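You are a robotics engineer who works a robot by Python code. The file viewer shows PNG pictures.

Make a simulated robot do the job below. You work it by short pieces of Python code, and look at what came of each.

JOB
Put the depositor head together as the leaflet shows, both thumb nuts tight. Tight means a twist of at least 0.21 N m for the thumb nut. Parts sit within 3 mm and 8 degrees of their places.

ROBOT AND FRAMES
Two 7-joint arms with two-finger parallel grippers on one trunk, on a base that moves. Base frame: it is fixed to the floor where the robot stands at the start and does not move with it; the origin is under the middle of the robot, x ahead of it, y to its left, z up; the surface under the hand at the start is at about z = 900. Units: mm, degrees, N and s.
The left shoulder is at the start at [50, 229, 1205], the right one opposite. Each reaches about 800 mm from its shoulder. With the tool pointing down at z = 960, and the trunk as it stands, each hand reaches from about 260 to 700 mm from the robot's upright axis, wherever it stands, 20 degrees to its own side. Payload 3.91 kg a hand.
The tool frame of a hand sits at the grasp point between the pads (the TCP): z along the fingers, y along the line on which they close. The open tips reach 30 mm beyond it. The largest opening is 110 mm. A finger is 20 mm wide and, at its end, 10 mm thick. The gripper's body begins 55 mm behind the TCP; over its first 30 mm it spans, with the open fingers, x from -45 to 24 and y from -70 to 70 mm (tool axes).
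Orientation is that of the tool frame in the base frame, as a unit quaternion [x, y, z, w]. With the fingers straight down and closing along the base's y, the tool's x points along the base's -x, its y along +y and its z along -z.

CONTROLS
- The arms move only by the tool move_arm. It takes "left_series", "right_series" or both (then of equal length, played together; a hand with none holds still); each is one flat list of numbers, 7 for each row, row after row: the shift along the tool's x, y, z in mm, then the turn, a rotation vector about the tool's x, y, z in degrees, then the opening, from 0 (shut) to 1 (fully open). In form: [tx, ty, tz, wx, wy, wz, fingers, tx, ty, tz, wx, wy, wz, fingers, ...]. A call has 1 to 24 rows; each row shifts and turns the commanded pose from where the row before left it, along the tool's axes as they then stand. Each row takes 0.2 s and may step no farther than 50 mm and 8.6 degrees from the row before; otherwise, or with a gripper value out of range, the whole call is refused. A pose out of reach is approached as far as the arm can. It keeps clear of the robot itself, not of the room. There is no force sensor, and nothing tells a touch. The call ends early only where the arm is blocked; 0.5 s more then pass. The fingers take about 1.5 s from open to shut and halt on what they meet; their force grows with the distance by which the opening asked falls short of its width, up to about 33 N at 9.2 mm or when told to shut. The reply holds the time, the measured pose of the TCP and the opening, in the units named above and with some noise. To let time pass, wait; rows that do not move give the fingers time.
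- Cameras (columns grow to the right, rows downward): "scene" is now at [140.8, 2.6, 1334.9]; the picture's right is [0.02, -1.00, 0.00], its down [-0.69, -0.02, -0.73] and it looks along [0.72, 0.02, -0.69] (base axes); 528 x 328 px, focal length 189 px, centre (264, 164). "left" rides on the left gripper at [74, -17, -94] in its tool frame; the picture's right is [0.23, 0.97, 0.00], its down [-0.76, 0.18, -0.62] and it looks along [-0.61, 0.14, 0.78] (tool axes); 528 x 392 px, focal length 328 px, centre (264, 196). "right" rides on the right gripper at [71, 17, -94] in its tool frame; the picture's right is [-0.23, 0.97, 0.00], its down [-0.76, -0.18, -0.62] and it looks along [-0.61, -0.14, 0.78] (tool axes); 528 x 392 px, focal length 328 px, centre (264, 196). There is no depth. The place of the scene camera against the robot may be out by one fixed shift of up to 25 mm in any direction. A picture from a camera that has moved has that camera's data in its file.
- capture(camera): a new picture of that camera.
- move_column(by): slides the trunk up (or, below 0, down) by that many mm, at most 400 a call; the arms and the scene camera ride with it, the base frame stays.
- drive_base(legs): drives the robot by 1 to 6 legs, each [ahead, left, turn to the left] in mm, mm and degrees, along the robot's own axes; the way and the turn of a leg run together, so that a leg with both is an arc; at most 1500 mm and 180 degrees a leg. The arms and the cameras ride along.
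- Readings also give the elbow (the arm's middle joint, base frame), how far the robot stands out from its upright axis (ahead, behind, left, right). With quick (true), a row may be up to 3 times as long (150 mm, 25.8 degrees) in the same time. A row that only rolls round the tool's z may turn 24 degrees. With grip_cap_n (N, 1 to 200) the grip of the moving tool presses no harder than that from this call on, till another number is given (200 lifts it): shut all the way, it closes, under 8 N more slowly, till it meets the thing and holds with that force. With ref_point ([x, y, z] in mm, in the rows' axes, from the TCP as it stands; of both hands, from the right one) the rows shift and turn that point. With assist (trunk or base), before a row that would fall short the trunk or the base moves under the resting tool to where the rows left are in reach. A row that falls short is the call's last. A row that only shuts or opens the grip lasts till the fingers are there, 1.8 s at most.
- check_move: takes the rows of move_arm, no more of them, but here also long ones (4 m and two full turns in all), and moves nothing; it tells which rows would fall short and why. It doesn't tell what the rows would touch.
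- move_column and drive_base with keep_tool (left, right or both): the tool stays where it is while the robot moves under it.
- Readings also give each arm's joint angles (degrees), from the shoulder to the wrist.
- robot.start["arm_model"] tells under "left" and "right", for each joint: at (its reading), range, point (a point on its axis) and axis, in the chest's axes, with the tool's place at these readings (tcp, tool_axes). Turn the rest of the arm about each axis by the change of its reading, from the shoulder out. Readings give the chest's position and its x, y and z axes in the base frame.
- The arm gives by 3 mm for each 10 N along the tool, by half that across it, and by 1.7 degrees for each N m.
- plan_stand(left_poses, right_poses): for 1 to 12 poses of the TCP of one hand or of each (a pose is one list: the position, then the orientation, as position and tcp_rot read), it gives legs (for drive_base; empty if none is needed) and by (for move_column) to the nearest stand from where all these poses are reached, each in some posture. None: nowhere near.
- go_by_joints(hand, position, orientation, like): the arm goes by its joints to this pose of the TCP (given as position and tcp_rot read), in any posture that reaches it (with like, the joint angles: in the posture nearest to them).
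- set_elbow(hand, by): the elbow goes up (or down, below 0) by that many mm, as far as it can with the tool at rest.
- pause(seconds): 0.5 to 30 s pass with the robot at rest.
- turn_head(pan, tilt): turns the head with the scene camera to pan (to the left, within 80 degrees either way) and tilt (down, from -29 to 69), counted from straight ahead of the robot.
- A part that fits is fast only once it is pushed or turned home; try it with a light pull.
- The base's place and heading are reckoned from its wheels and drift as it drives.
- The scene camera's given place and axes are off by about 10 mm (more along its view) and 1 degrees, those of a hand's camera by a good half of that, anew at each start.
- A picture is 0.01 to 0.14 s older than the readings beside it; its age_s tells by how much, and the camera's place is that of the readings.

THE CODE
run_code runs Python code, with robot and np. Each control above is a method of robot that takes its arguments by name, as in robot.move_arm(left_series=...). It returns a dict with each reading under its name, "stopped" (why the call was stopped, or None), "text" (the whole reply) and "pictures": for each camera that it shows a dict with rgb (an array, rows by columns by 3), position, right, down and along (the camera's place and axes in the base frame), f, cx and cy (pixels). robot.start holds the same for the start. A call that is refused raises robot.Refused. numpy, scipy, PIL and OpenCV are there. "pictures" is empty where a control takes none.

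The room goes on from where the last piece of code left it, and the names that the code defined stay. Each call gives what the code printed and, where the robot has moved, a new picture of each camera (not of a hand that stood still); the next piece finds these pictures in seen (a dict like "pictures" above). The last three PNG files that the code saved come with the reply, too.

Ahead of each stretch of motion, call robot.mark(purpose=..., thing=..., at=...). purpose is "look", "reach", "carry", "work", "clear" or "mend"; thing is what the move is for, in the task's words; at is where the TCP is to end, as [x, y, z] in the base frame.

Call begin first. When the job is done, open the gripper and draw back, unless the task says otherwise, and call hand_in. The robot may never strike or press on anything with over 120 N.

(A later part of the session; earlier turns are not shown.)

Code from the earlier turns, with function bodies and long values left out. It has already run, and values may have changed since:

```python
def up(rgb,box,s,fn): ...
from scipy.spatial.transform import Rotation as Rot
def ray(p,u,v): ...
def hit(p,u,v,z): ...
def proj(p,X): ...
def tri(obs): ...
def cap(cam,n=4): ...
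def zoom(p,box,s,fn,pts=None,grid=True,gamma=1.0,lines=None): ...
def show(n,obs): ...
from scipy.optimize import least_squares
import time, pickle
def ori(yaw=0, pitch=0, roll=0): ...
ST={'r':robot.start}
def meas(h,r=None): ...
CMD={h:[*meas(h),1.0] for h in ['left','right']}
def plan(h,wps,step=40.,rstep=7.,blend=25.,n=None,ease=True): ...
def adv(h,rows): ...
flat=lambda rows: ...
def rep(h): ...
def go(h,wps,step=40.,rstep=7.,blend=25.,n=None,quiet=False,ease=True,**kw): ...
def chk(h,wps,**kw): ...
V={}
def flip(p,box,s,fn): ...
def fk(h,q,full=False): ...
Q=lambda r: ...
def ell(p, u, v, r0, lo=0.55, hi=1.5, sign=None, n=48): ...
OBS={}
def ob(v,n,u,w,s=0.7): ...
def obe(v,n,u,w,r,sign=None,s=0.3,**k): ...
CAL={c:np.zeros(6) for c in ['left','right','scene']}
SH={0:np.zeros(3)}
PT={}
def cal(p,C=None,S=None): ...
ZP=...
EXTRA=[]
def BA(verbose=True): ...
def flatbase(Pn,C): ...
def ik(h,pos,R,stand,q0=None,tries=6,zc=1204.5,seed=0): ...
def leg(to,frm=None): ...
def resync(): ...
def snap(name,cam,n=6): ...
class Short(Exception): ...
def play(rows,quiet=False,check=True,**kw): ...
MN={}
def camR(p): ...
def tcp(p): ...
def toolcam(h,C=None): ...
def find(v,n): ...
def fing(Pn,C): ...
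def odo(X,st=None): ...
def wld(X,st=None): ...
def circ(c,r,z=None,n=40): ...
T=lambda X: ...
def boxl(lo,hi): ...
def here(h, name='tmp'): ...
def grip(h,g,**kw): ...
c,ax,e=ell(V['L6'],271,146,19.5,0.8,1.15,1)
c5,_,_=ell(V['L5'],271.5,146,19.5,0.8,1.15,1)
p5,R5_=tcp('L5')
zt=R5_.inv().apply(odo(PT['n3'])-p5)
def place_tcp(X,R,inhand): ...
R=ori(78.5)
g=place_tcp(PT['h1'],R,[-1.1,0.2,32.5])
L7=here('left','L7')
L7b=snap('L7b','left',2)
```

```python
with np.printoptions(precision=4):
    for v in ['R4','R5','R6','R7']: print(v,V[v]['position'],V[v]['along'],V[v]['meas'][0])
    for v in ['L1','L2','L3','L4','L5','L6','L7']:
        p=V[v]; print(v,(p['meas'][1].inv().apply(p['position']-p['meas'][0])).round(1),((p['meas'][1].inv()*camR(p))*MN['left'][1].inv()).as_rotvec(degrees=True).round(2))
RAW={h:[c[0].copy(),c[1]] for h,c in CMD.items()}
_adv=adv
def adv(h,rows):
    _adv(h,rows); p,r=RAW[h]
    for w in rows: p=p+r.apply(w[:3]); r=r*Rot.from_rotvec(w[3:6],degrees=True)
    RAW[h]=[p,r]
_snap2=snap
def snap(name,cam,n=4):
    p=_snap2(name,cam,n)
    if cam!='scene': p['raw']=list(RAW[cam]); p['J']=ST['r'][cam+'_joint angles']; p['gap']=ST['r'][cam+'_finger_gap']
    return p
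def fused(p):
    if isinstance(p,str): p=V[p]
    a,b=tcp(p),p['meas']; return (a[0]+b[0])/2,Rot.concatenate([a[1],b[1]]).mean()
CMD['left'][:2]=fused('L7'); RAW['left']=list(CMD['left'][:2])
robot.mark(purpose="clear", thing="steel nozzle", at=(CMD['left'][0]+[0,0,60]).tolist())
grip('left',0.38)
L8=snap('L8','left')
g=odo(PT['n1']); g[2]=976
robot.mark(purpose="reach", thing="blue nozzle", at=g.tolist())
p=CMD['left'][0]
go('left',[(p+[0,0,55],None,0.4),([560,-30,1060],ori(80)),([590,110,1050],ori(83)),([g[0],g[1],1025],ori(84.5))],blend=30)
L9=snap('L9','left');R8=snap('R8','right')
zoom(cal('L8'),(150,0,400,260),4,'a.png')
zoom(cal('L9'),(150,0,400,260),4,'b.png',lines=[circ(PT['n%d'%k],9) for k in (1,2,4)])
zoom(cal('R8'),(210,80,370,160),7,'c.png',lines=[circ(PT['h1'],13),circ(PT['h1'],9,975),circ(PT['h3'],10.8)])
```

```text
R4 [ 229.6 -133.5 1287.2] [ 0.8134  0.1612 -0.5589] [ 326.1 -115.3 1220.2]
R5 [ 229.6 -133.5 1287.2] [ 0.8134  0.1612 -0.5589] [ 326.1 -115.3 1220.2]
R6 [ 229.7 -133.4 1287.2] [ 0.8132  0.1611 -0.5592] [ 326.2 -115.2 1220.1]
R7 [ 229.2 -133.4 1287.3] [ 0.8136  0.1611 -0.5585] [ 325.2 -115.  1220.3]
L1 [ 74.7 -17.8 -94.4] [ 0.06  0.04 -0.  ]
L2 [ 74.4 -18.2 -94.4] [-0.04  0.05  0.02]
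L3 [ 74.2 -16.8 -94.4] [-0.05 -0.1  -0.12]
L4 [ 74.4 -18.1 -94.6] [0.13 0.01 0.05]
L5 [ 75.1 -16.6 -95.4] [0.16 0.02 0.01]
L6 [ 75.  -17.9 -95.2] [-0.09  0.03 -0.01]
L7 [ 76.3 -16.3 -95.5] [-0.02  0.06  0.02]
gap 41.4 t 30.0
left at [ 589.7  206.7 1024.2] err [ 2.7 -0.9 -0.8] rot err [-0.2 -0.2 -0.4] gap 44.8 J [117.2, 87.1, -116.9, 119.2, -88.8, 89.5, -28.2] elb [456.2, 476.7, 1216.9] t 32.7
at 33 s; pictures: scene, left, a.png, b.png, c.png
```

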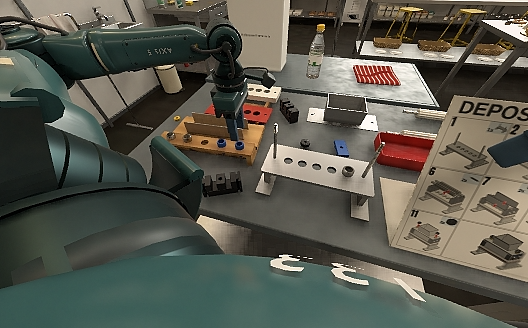

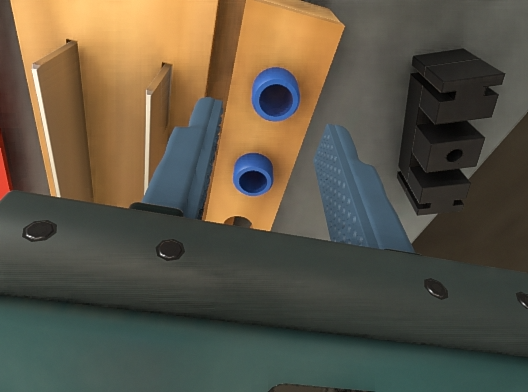

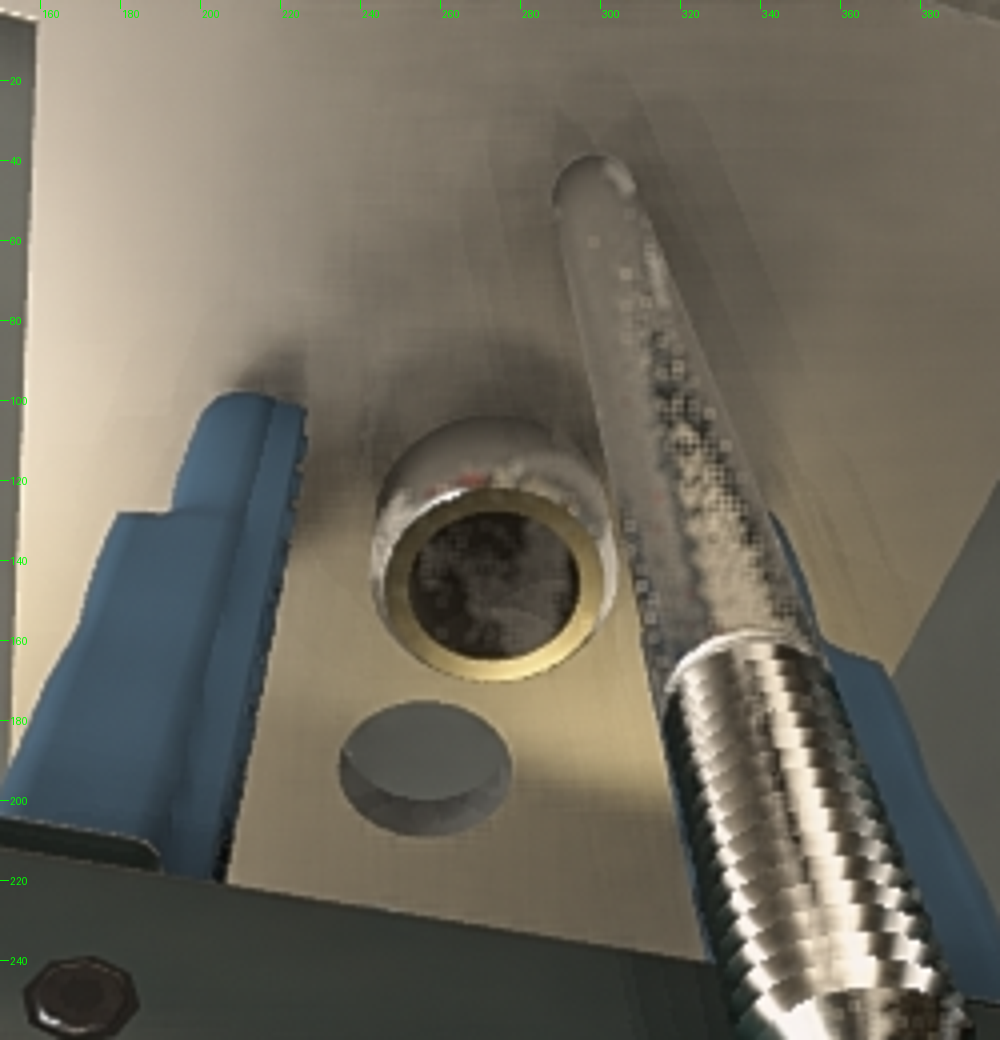

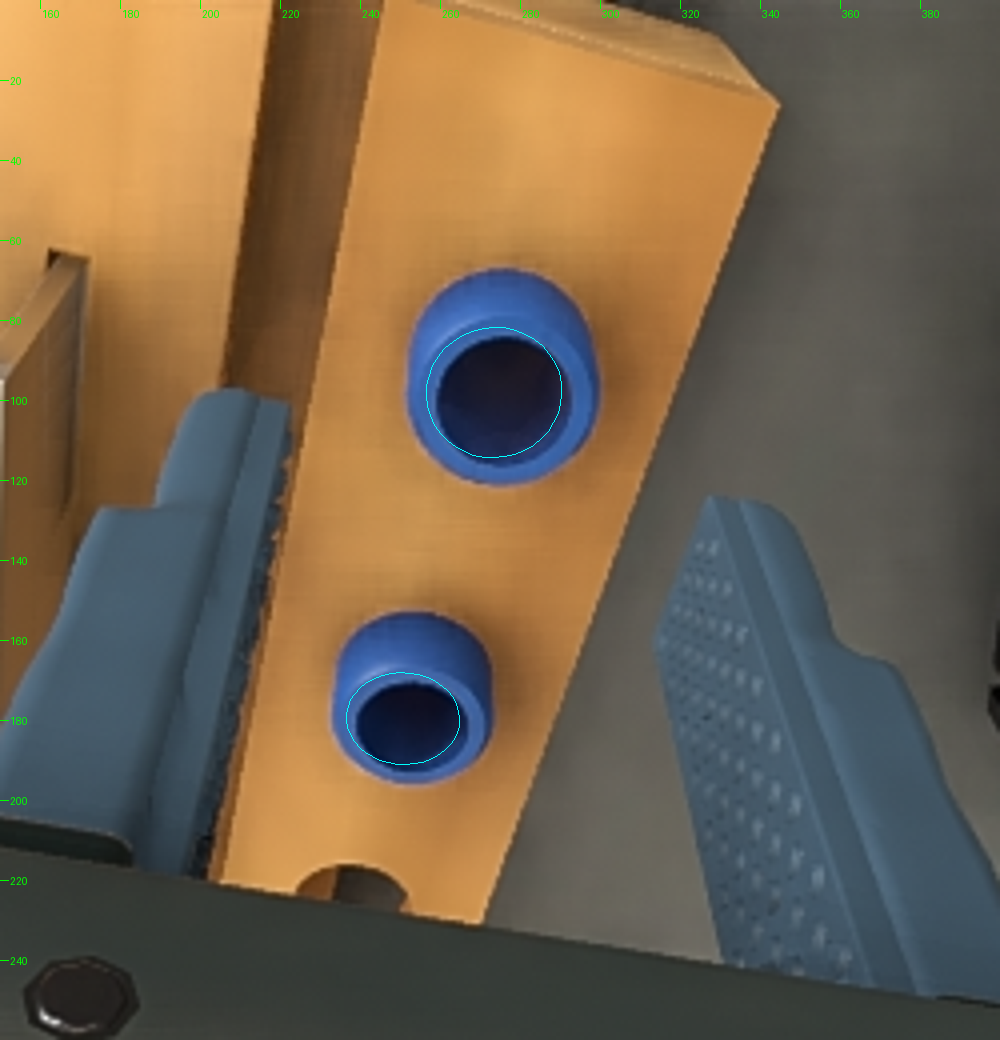

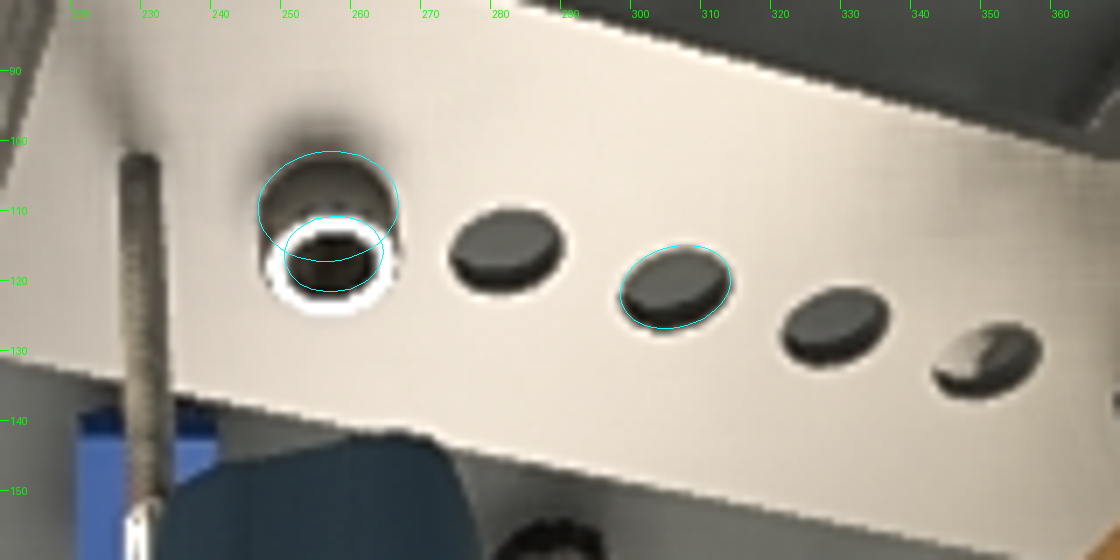

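```python
import inspect
EV={}
PRI=np.array([.5,.5,.5,.06,.06,.06])
def fusecam(p):
    # replace the camera's place by the mean of its own report and the hand's reading
    if p['cam']=='scene' or 'meas' not in p or 'rawcam' in p: return
    p['rawcam']=tcp(p); a,R=fused(p); t,r=MN[p['cam']]; M=(R*r).as_matrix()
    p.update(position=a+R.apply(t),right=M[:,0],down=M[:,1],along=M[:,2])
L=[p for k,p in V.items() if p['cam']=='left' and 'meas' in p and k not in('tmp','L7b')]
MN['left']=(np.mean([p['meas'][1].inv().apply(p['position']-p['meas'][0]) for p in L],0),Rot.concatenate([p['meas'][1].inv()*camR(p) for p in L]).mean()); print(MN['left'][0],MN['right'][0])
for p in V.values(): fusecam(p)
_snap3=snap
def snap(name,cam,n=4):
    p=_snap3(name,cam,n); fusecam(p); EV.pop(name,None); p['name']=name; return p
for k,p in V.items(): p['name']=k
def calv(v):
    p=V[v]; c=p['cam']; return cal(p,{**CAL,c:CAL[c]+EV.get(v,0)})
def truetcp(v):
    # the hand's place in the world frame, by the picture
    q=calv(v); t=toolcam(q['cam']); R=camR(q)*camR(t).inv(); return q['position']-R.apply(t['position']),R
def BA(verbose=False):
    names=sorted({n for v,n in OBS}); views=sorted({v for v,n in OBS})
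    for n in names:
        if n not in PT:
            o=[(cal(v),*OBS[(v,m)][:2]) for v,m in OBS if m==n]
            PT[n]=tri(o)[0] if len(o)>1 else hit(o[0][0],o[0][1],o[0][2],ZP.get(n,(930,))[0])
    st=sorted({V[v]['stand'] for v in views}-{0})
    for s in st: SH.setdefault(s,np.zeros(3))
    x0=np.r_[CAL['left'],CAL['right'],CAL['scene'],CAL['shift'],np.ravel([SH[s] for s in st]),np.ravel([EV.get(v,np.zeros(6)) for v in views]),np.ravel([PT[n] for n in names])]
    keys=list(OBS); byv={v:[k for k in keys if k[0]==v] for v in views}; oo={v:np.array([OBS[k] for k in byv[v]]) for v in views}
    P0=np.array([PT[n] for n in names]); cache={}
    def un(x):
        C={'left':x[:6],'right':x[6:12],'scene':x[12:18],'shift':x[18:21]}; i=21
        S={0:np.zeros(3)}
        for s in st: S[s]=x[i:i+3]; i+=3
        E=x[i:i+6*len(views)].reshape(-1,6); i+=6*len(views)
        return C,S,E,dict(zip(names,x[i:].reshape(-1,3)))
    def res(x,det=False):
        C,S,E,Pn=un(x); out=[];D={}
        for v,e in zip(views,E):
            c=V[v]['cam']; key=(v,(C[c]+e).tobytes(),S[V[v]['stand']].tobytes(),C['shift'].tobytes())
            if key not in cache: cache[key]=cal(V[v],{**C,c:C[c]+e},S)
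            q=cache[key]; o=oo[v]
            d=proj(q,np.array([Pn[k[1]] for k in byv[v]]))-o[:,:2]
            if det: D.update(zip(byv[v],d))
            d=(d/o[:,2:]).ravel(); out.append(np.sign(d)*np.sqrt(8*(np.sqrt(1+d*d/4)-1)))
        if det: return D
        out+= [C['left']/[5,5,8,.7,.7,.7],C['right']/[5,5,8,.7,.7,.7],C['scene']/[8,8,12,1,1,1],C['shift']/12,(E/PRI).ravel()]
        out+= [S[s]/[30,30,3] for s in st]
        out.append([(Pn[n][2]-z)/s for n,(z,s) in ZP.items() if n in Pn])
        out.append(np.ravel(x[-3*len(names):].reshape(-1,3)-P0)/300)
        for f in EXTRA: out.append(np.ravel(f(Pn,C)))
        return np.concatenate(out)
    sol=least_squares(res,x0,x_scale='jac',max_nfev=12); C,S,E,Pn=un(sol.x)
    CAL.update({k:v.copy() for k,v in C.items()}); SH.update({k:v.copy() for k,v in S.items()}); PT.update({k:v.copy() for k,v in Pn.items()}); EV.update(zip(views,E.copy()))
    sd=np.sqrt(np.diag(np.linalg.pinv(sol.jac.T@sol.jac))); Cs,Ss,_,Ps=un(sd); D=res(sol.x,True)
    with np.printoptions(precision=2):
        for k in ['left','right']: print(k,C[k],'+-',Cs[k])
        for s in st: print('stand',s,S[s],'+-',Ss[s])
    print('rms',round(np.sqrt(np.mean(np.array(list(D.values()))**2)),3),'bad:',[(k,np.round(d,1).tolist()) for k,d in D.items() if np.linalg.norm(d)>2.5*OBS[k][2]])
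    for n in (names if verbose is True else verbose or []): print(n,PT[n],'+-',Ps[n])
obe('L8','h2',256.3,192,19,sign=1,lo=0.75,hi=1.25)
obe('L9','n1',276,100.3,16.5,sign=1,lo=0.85,hi=1.15);obe('L9','n2',253,181.5,12.5,sign=1,lo=0.75,hi=1.2)
obe('L9','eb1',455,155.5,7.5,sign=1,lo=0.6,hi=1.4)
ob('L9','rkA',345,26.3); ob('L7','sRtop',360.3,269.5,0.6)
c,_,_=ell(V['L8'],366,272,18,0.6,1.4); print(c)
ZP['capA']=(919.4,1)
ob('L6','capA',111,40.8);ob('L7','capA',69,71); ob('R0','capA',329.5,228.5)
ob('L7','h2',255,191.4,0.5)
t=time.time();BA(['h1','h5','sRtop','sLtop','n1','n2','n3','eb1']);print(time.time()-t)
for v in ['L3','L4','L6','L7','L8','L9']:
    p,R=truetcp(v); p=odo(p); print(v,'cam',V[v]['rawcam'][0]-p,'meas',V[v]['meas'][0]-p,'raw',V[v].get('raw',V[v]['cmd'])[0]-p)
```

```text
[ 74.7 -17.4 -94.8] [ 71.2  17.6 -93.1]
L8 h2 [256.33, 192.33] [21.7, 17.03] 0.08
L9 n1 [275.98, 100.46] [16.86, 16.12] 0.09
L9 n2 [253.15, 181.88] [14.03, 11.18] 0.09
L9 eb1 [454.54, 155.54] [8.8, 5.25] 0.12
[367.2 271.3]
left [-3.67  8.4   1.98 -0.62  0.17  0.14] +- [0.31 0.35 0.58 0.1  0.09 0.07]
right [  0.36  -2.54 -14.27   0.22   0.63   0.45] +- [0.36 0.45 0.64 0.11 0.09 0.09]
stand 1 [-0.29  1.32  0.51] +- [0.56 0.54 0.07]
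rms 1.46 bad: [(('R0', 'capA'), [-6.1, -27.2])]
h1 [498.2 -71.7 962. ] +- [0.6 0.5 0.6]
h5 [526.3  69.4 962. ] +- [0.6 0.5 0.6]
sRtop [ 491.3 -106.2 1067. ] +- [0.6 0.6 0.5]
sLtop [ 533.1  104.  1067. ] +- [0.7 0.6 0.5]
n1 [584.2 209.4 956.1] +- [0.7 0.7 0.9]
n2 [590.1 264.2 956.1] +- [0.8 0.8 0.9]
n3 [595.8 318.8 956.1] +- [0.8 0.8 1. ]
eb1 [465.  234.8 944.8] +- [0.7 0.6 0.8]
2.365490674972534
L3 cam [-0.5  0.5 -0.1] meas [ 0.3 -0.3  0.2] raw [ 0.5 -2.9  2.6]
L4 cam [ 0.4  0.1 -0.2] meas [-0.5 -0.2  0.1] raw [ 0.6  0.7 -1.5]
L6 cam [ 0.3 -0.2 -0.1] meas [ 0.1  0.1 -0.5] raw [ 0.3  1.7 -2.3]
L7 cam [-1.6 -1.3  0.4] meas [-0.2  0.1 -0.2] raw [-0.6 -0.6 -0.9]
L8 cam [ 0.6 -0.2 -0.4] meas [-0.6 -0.1  0.2] raw [-1.6 -0.9  0.9]
L9 cam [-0.6  0.7  0.2] meas [ 0.1 -0.   0. ] raw [-2.6  0.8  0.8]
at 33 s; pictures: none, as the robot has not moved
```

```python
del OBS[('R0','capA')]
BA()
def fused(p):
    if isinstance(p,str): p=V[p]
    a,b=p.get('rawcam',tcp(p)),p['meas']; return 0.25*a[0]+0.75*b[0],Rot.concatenate([a[1],b[1]]).mean()
def here(h,name='tmp',rot=False):
    p=snap(name,h,3); a,R=fused(p); CMD[h][0]=a
    if rot: CMD[h][1]=R
    return p
def pick_nozzle(n,R,tag,dz=19.):
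    # dz: the nozzle's top lies that far beyond the TCP
    here('left')
    g=place_tcp(PT[n],R,[0,0,dz])
    robot.mark(purpose="reach", thing="nozzle", at=g.tolist())
    go('left',[(g+[0,0,20],R),(g+[0,0,-1],R)],step=25,quiet=True)
    p=here('left',tag); print('at grasp',CMD['left'][0]-g)
    grip('left',0.0); p=snap(tag+'g','left')
    a,Rr=fused(p); zt=Rr.inv().apply(odo(PT[n])-a); print('top in tool',zt); return zt
zt=pick_nozzle('n1',ori(84.5),'L10')
h=odo(PT['h2']); R=ori(78.5)
robot.mark(purpose="carry", thing="blue nozzle", at=[h[0],h[1],996])
p=CMD['left'][0]
go('left',[(p+[0,0,80],None),([590,100,1065],ori(81)),([545,-25,1065],R),([h[0],h[1],1055],R)],blend=30)
L11=snap('L11','left');R9=snap('R9','right')
zoom(cal('L11'),(100,0,450,260),4,'a.png',lines=[circ(PT['h%d'%k],10.8) for k in range(2,6)]+[circ(PT['sRtop'],3),circ(PT['h1'],9,977)])
zoom(cal('L10g'),(150,40,400,260),4,'c.png',lines=[circ(PT['n1'],9)])
```

```text
left [-3.69  8.4   1.89 -0.63  0.17  0.15] +- [0.31 0.35 0.58 0.1  0.09 0.07]
right [  0.34  -2.66 -14.28   0.18   0.64   0.44] +- [0.36 0.45 0.64 0.11 0.09 0.09]
stand 1 [-0.29  1.33  0.5 ] +- [0.56 0.54 0.07]
rms 0.312 bad: []
at grasp [ 0.2  1.3 -0.1]
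gap 24.7 t 34.7
top in tool [ 0.8 -1.9 19.7]
left at [ 503.2  -37.6 1055.8] err [-2.1  0.1  0.8] rot err [ 0.3 -0.2 -0.2] gap 24.7 J [112.5, 39.0, -109.8, 109.5, -75.2, 79.9, 0.2] elb [544.6, 254.5, 1295.8] t 37.3
at 37 s; pictures: scene, left, a.png, c.png
```

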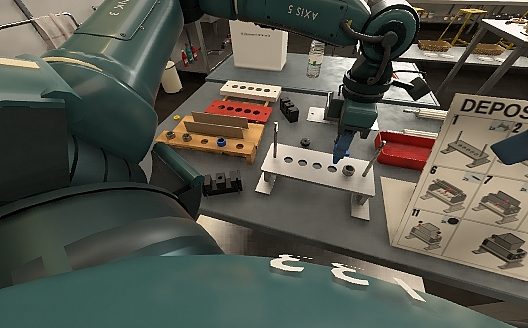

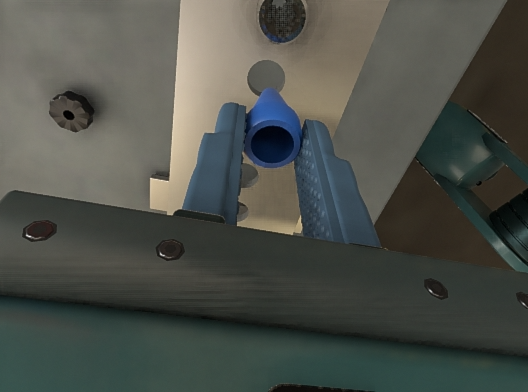

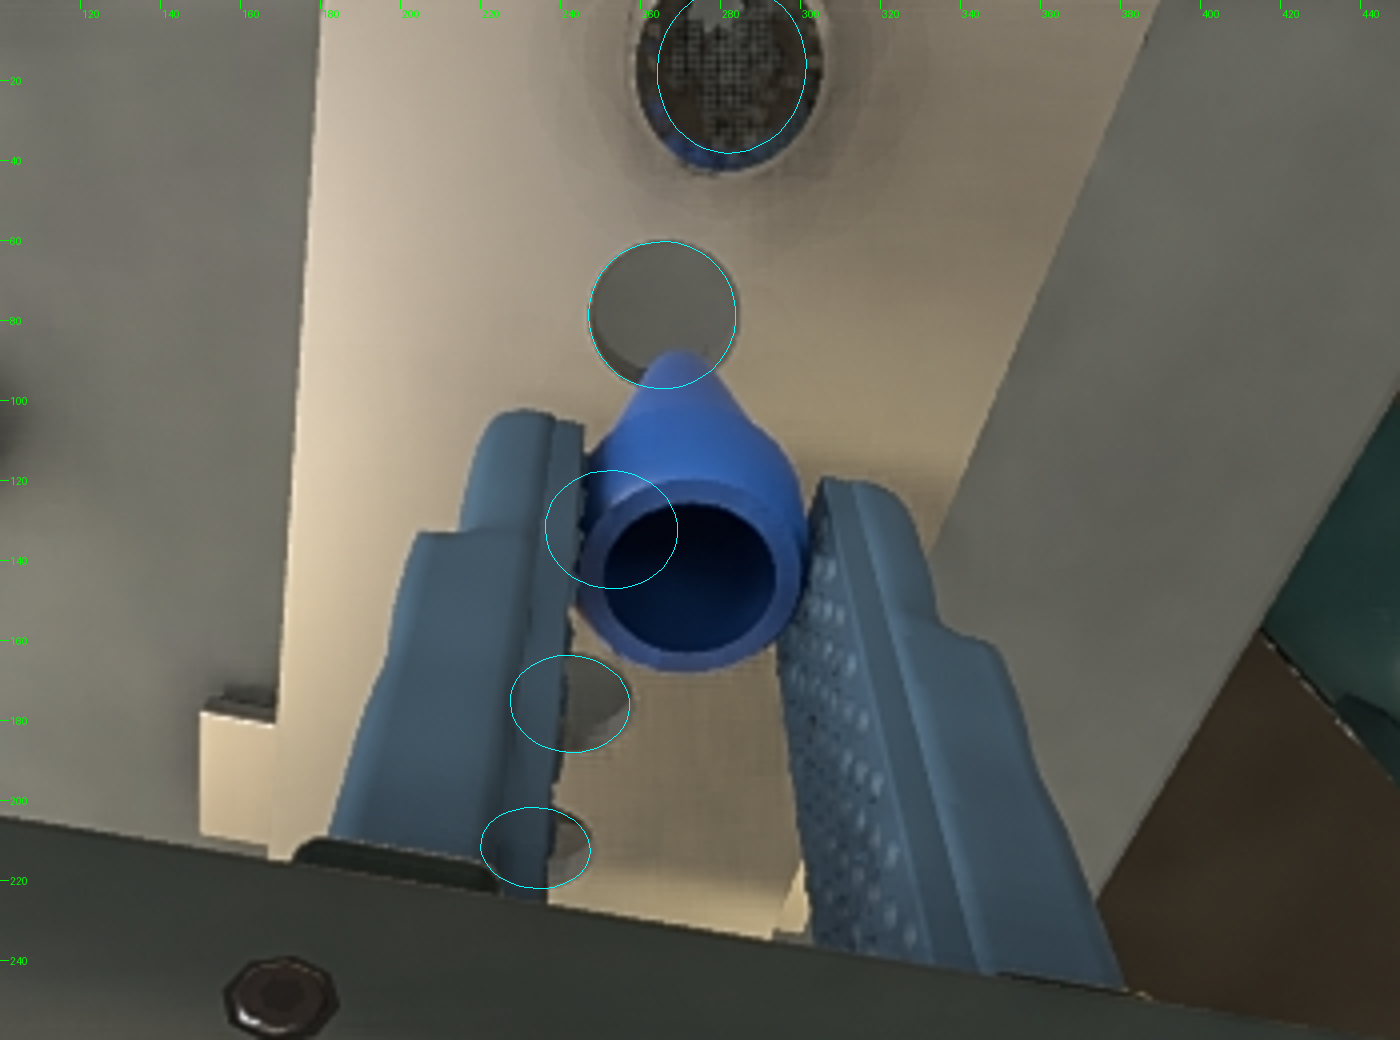

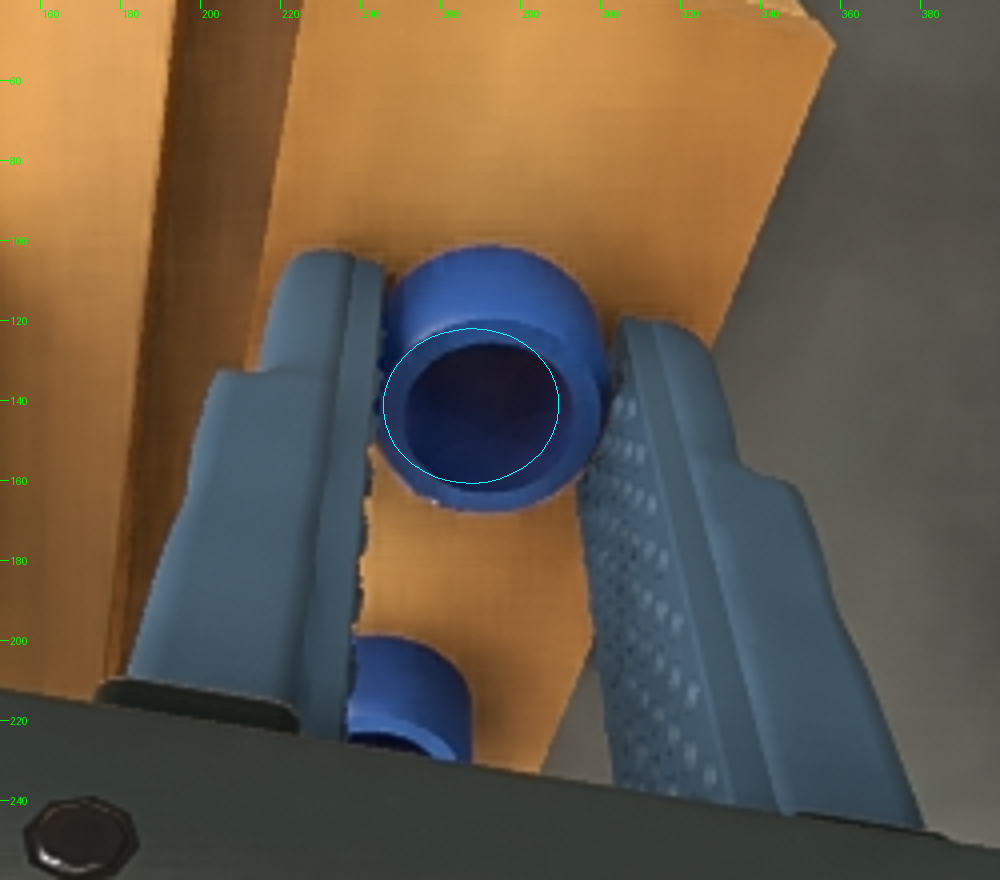

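```python
def inhand_nozzle(v,zt,R=None):
    q=toolcam('left'); u,w=proj(q,[zt[0],0,zt[2]])
    c,ax,e=ell(V[v],u,w,19.5,0.75,1.2,1); X=hit(q,*c,zt[2]); print('in hand',X,ax,round(e,2)); return X
def seat_nozzle(hn,R,X,tag):
    g=place_tcp(PT[hn]+[0,0,15.2],R,X)
    here('left')
    go('left',[(g+[0,0,32],R),(g+[0,0,10],R)],step=25,quiet=True)
    here('left'); print('above',CMD['left'][0]-g)
    go('left',[(g+[0,0,-0.3],R)],n=2,quiet=True)
    here('left',tag); print('seated',CMD['left'][0]-g)
    robot.mark(purpose="clear", thing="nozzle", at=(CMD['left'][0]+[0,0,55]).tolist())
    grip('left',0.38); snap(tag+'o','left')
obe('L11','h2',266,78.5,18.3,sign=1,lo=0.85,hi=1.15); obe('L11','nut1',67.5,115,4.5,sign=1,lo=0.6,hi=1.4)
X=inhand_nozzle('L11',zt)
seat_nozzle('h2',ori(78.5),X,'L12')
g=odo(PT['n4'])
robot.mark(purpose="reach", thing="steel nozzle", at=[g[0],g[1],975])
p=CMD['left'][0]
go('left',[(p+[0,0,55],None,0.4),([565,0,1060],ori(80)),([595,130,1050],ori(83)),([g[0],g[1],1025],ori(84.5))],blend=30)
L13=snap('L13','left');R10=snap('R10','right')
zoom(cal('L12o'),(150,0,400,260),4,'a.png')
zoom(cal('L13'),(150,0,400,260),4,'b.png',lines=[circ(PT['n%d'%k],9) for k in (4,5)])
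zoom(cal('R10'),(210,80,370,160),7,'c.png',lines=[circ(PT['h1'],9,977.2),circ(PT['h2'],9,977.2),circ(PT['h3'],10.8)])
```

```text
L11 h2 [266.31, 78.86] [19.02, 18.91] 0.1
L11 nut1 [68.74, 115.25] [6.14, 4.08] 0.07
in hand [ 0.2  0.2 19.7] [21.6 18.7] 0.09
above [ 0.4 -0.5  8.9]
seated [ 0.3 -0.1 -1.9]
gap 41.4 t 39.7
left at [ 604.5  371.6 1024.3] err [-0.6  0.6 -0.7] rot err [ 0.1  0.1 -0.3] gap 44.4 J [119.2, 110.5, -108.6, 110.8, -96.1, 102.0, -58.6] elb [360.2, 533.9, 1155.9] t 43.0
at 43 s; pictures: scene, left, a.png, b.png, c.png
```

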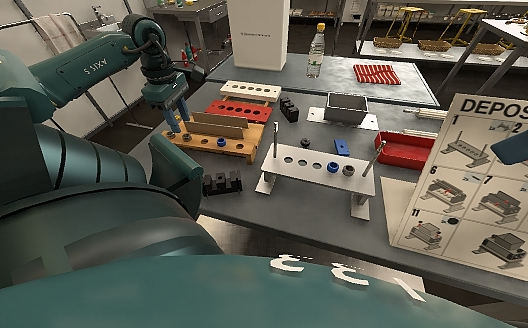

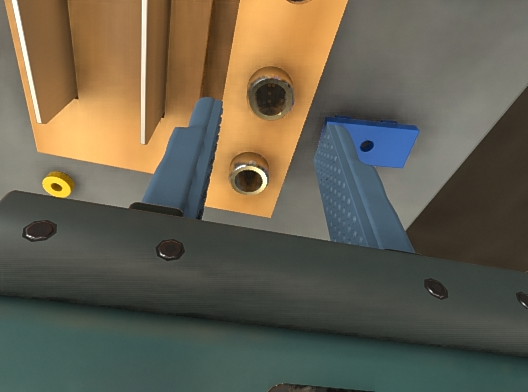

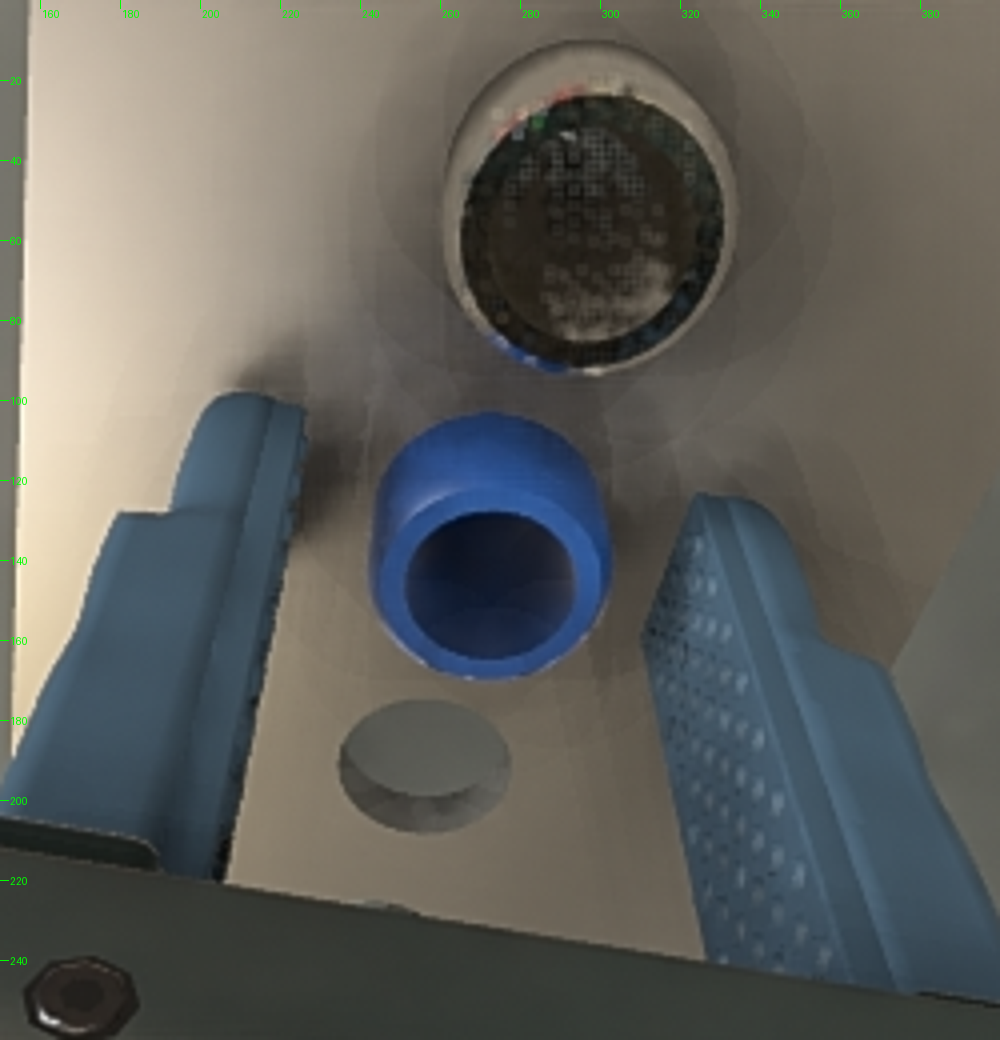

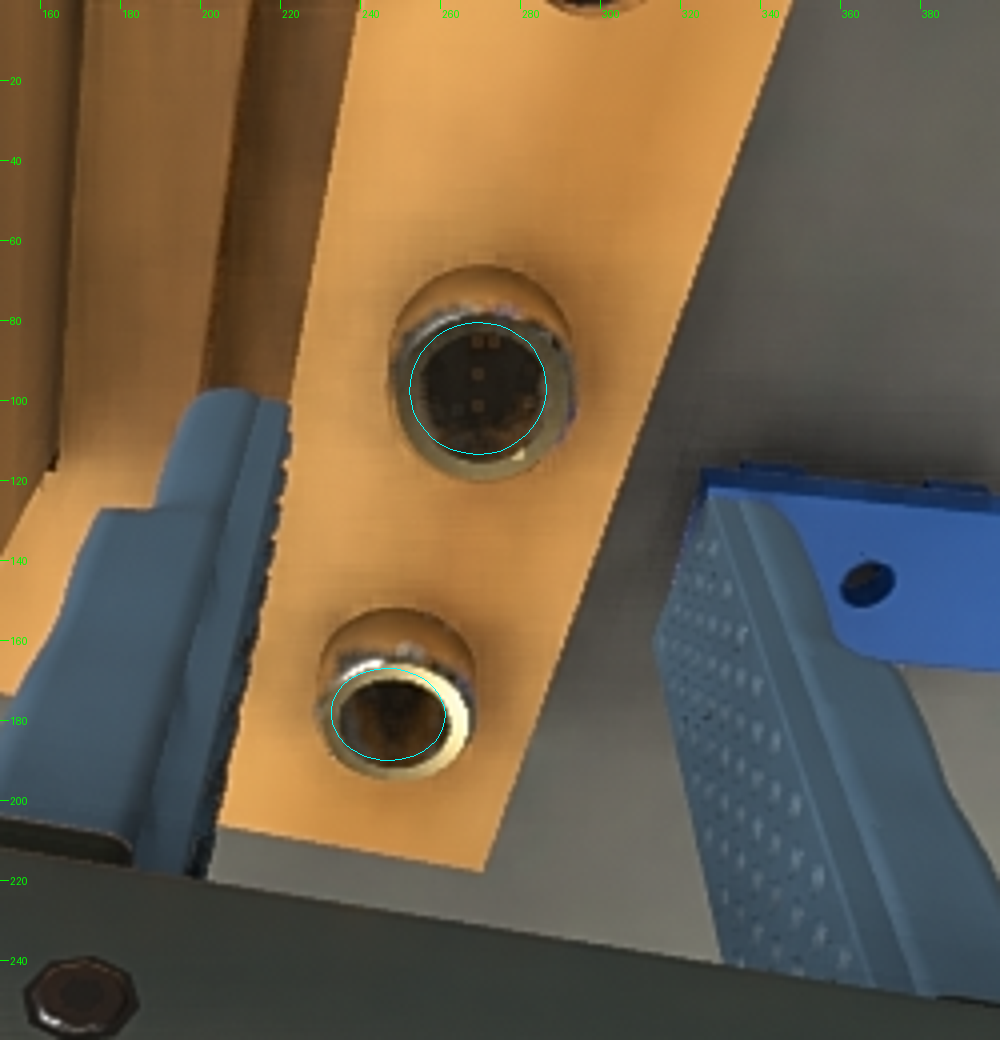

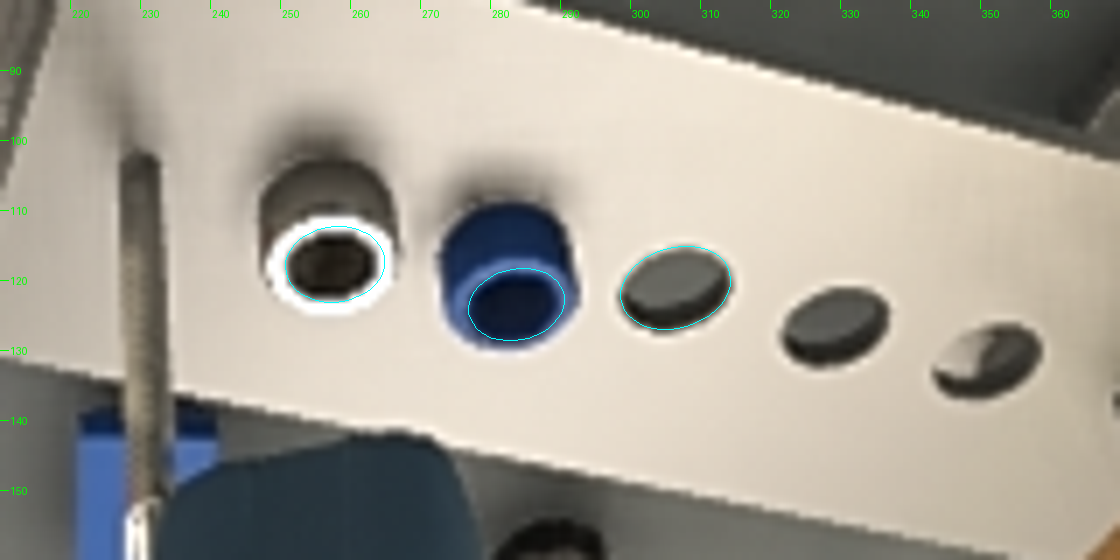

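```python
obe('L13','n4',271,99,15.5,sign=1,lo=0.85,hi=1.15);obe('L13','n5',248.7,180.7,12,sign=1,lo=0.75,hi=1.2)
obe('L13','cap1',366.7,145.8,6,sign=1,lo=0.6,hi=1.4); obe('L13','yel1',58,187,4.5,sign=1,lo=0.6,hi=1.4); ob('L13','rkB',270.8,217.8)
obe('L12o','h3',256,191.5,19,sign=1,lo=0.75,hi=1.25)
BA(['n4','n5','cap1','yel1'])
zt=pick_nozzle('n4',ori(84.5),'L14')
h=odo(PT['h3']); R=ori(78.5)
robot.mark(purpose="carry", thing="steel nozzle", at=[h[0],h[1],996])
p=CMD['left'][0]
go('left',[(p+[0,0,80],None),([595,120,1065],ori(81)),([555,15,1065],R),([h[0],h[1],1055],R)],blend=30)
L15=snap('L15','left')
X=inhand_nozzle('L15',zt)
zoom(cal('L15'),(100,0,450,260),4,'a.png',lines=[circ(PT['h%d'%k],10.8) for k in range(3,6)]+[circ(PT['sLtop'],3),circ(PT['h2'],9,977)])
```

```text
L13 n4 [270.87, 99.44] [16.48, 16.33] 0.16
L13 n5 [248.63, 180.97] [14.0, 11.12] 0.08
L13 cap1 [366.92, 146.17] [7.13, 5.28] 0.09
L13 yel1 [56.46, 187.25] [6.01, 3.54] 0.09
L12o h3 [256.3, 191.56] [21.73, 16.87] 0.08
left [-3.74  8.43  1.8  -0.63  0.2   0.12] +- [0.3  0.34 0.57 0.09 0.08 0.07]
right [  0.22  -2.65 -14.32   0.18   0.67   0.42] +- [0.35 0.45 0.64 0.11 0.08 0.08]
stand 1 [-0.26  1.48  0.49] +- [0.55 0.53 0.07]
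rms 0.311 bad: []
n4 [601.3 373.8 955.7] +- [0.8 1.  1.5]
n5 [607.2 428.9 955.3] +- [0.9 1.2 1.3]
cap1 [524.2 415.1 917.1] +- [0.8 0.8 1. ]
yel1 [762.2 493.4 905.9] +- [1.6 1.8 1.9]
at grasp [ 1.9 -0.3  1.3]
gap 24.6 t 44.9
top in tool [-0.3  1.7 20.3]
left at [ 509.4   -3.7 1053.8] err [-3.1 -1.2 -1.2] rot err [ 0.2 -0.1 -0.3] gap 24.6 J [110.5, 46.6, -107.2, 114.3, -78.1, 82.7, -1.0] elb [544.2, 295.0, 1279.5] t 48.3
in hand [-0.5  0.3 20.3] [21.4 18.8] 0.09
at 48 s; pictures: scene, left, a.png
```

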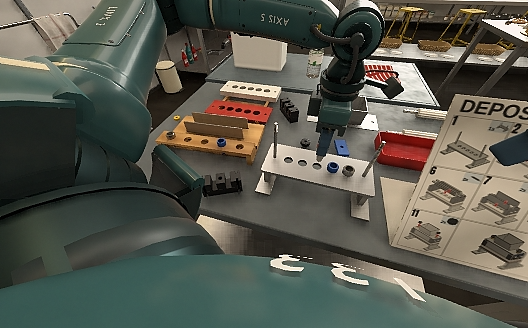

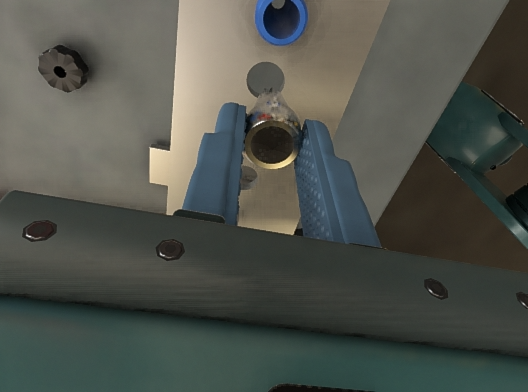

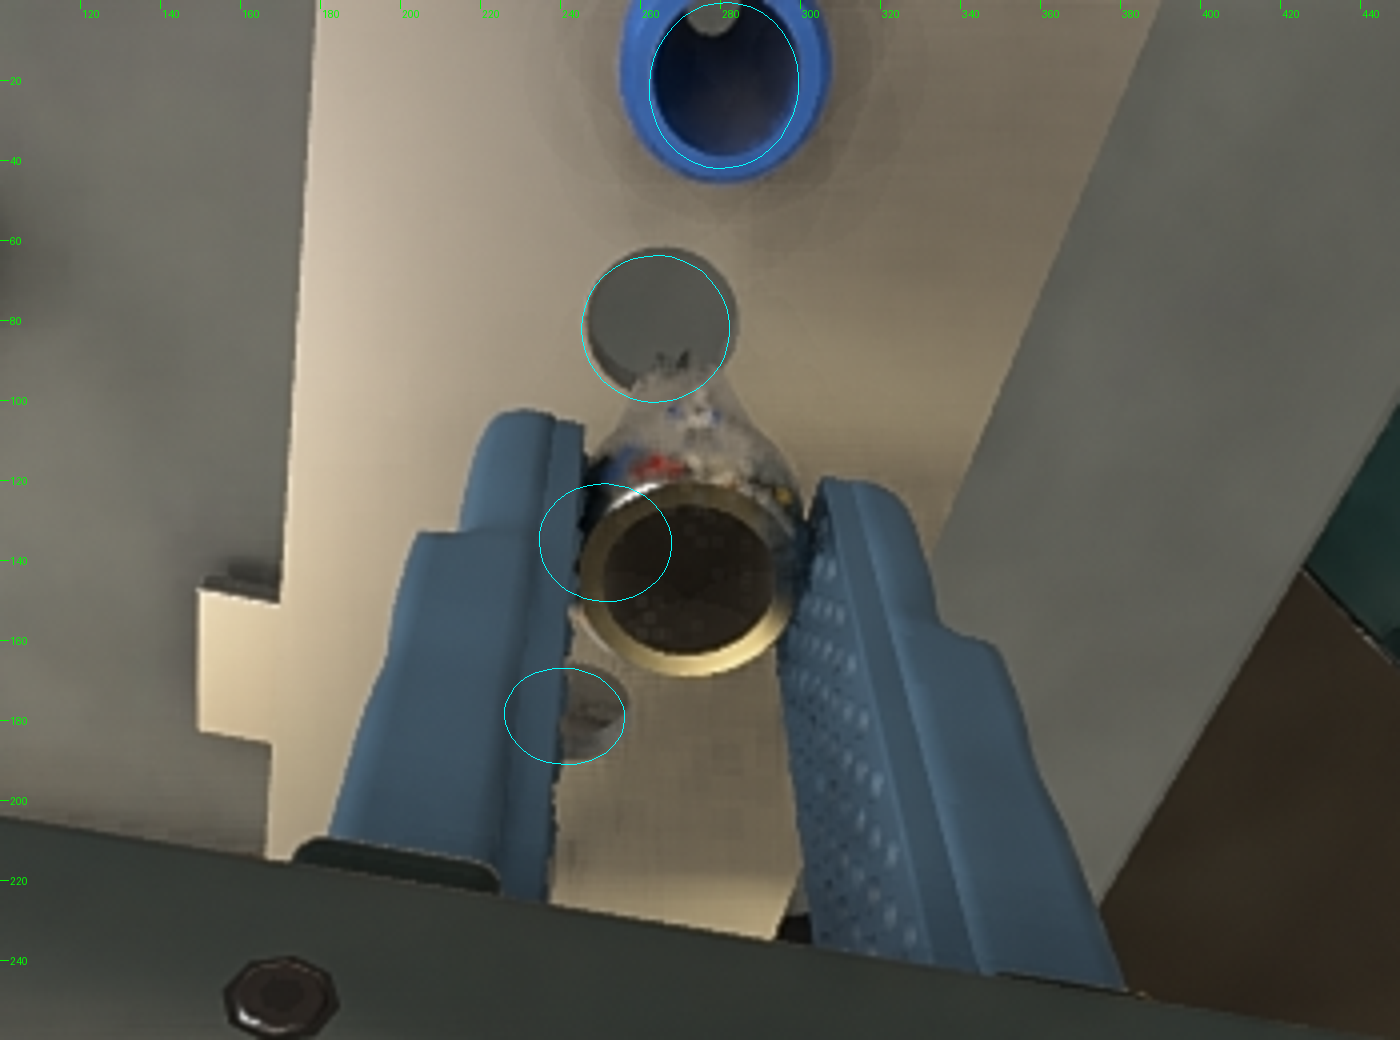

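```python
obe('L15','h3',265.8,80,18.3,sign=1,lo=0.85,hi=1.15); obe('L15','nut1',60.5,72.5,5,sign=1,lo=0.6,hi=1.4)
def seat_nozzle(hn,R,X,tag):
    g=place_tcp(PT[hn]+[0,0,15.2],R,X)
    here('left')
    go('left',[(g+[0,0,32],R),(g+[0,0,10],R)],step=25,quiet=True)
    here('left'); print('above',CMD['left'][0]-g)
    go('left',[(g+[0,0,0.3],R)],n=2,quiet=True)
    here('left',tag); print('seated',CMD['left'][0]-g)
    robot.mark(purpose="clear", thing="nozzle", at=(CMD['left'][0]+[0,0,55]).tolist())
    grip('left',0.38); snap(tag+'o','left')
seat_nozzle('h3',R,X,'L16')
g=odo(PT['n2'])
robot.mark(purpose="reach", thing="blue nozzle", at=[g[0],g[1],975])
p=CMD['left'][0]
go('left',[(p+[0,0,55],None,0.4),([580,35,1060],ori(80)),([598,140,1050],ori(83)),([g[0],g[1],1025],ori(84.5))],blend=30)
L17=snap('L17','left');R11=snap('R11','right')
u,w=find('L17','n2'); obe('L17','n2',u,w,16.5,sign=1,lo=0.75,hi=1.25); print(u,w)
zt=pick_nozzle('n2',ori(84.5),'L18')
h=odo(PT['h4']); R=ori(78.5)
robot.mark(purpose="carry", thing="blue nozzle", at=[h[0],h[1],996])
p=CMD['left'][0]
go('left',[(p+[0,0,80],None),([600,130,1065],ori(81)),([575,40,1065],R),([h[0],h[1],1055],R)],blend=30)
L19=snap('L19','left')
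X=inhand_nozzle('L19',zt)
zoom(cal('L16o'),(150,0,400,260),4,'a.png',lines=[circ(PT['h4'],10.8)])
zoom(cal('L19'),(100,0,450,260),4,'b.png',lines=[circ(PT['h%d'%k],10.8) for k in range(4,6)]+[circ(PT['sLtop'],3),circ(PT['h3'],9,977)])
zoom(cal('R11'),(210,80,370,160),7,'c.png',lines=[circ(PT['h%d'%k],9,977.2) for k in (1,2,3)])
```

```text
L15 h3 [265.62, 80.68] [19.1, 18.97] 0.06
L15 nut1 [59.96, 72.02] [7.09, 4.72] 0.09
above [ 0.6  2.  11.4]
seated [ 0.4 -0.4 -1. ]
gap 41.5 t 50.8
left at [ 591.8  261.2 1027. ] err [-0.9 -1.1  2. ] rot err [0.1 0.1 0.1] gap 43.6 J [111.6, 96.3, -107.9, 118.5, -90.2, 94.2, -37.1] elb [419.4, 503.4, 1195.1] t 53.4
L17 n2 [269.65, 99.5] [16.57, 15.84] 0.09
268.5964693610862 98.30064484604276
at grasp [1.  0.5 0.4]
gap 24.5 t 55.3
top in tool [ 0.3  0.8 19.4]
left at [ 518.1   33.9 1051.1] err [-1.8  1.2 -3.9] rot err [-0.  -0.2  0.1] gap 24.5 J [110.6, 54.1, -107.9, 118.3, -80.0, 83.5, -3.8] elb [542.5, 332.0, 1273.2] t 58.0
in hand [ 1.1  0.1 19.4] [21.7 18.9] 0.09
at 58 s; pictures: scene, left, a.png, b.png, c.png
```

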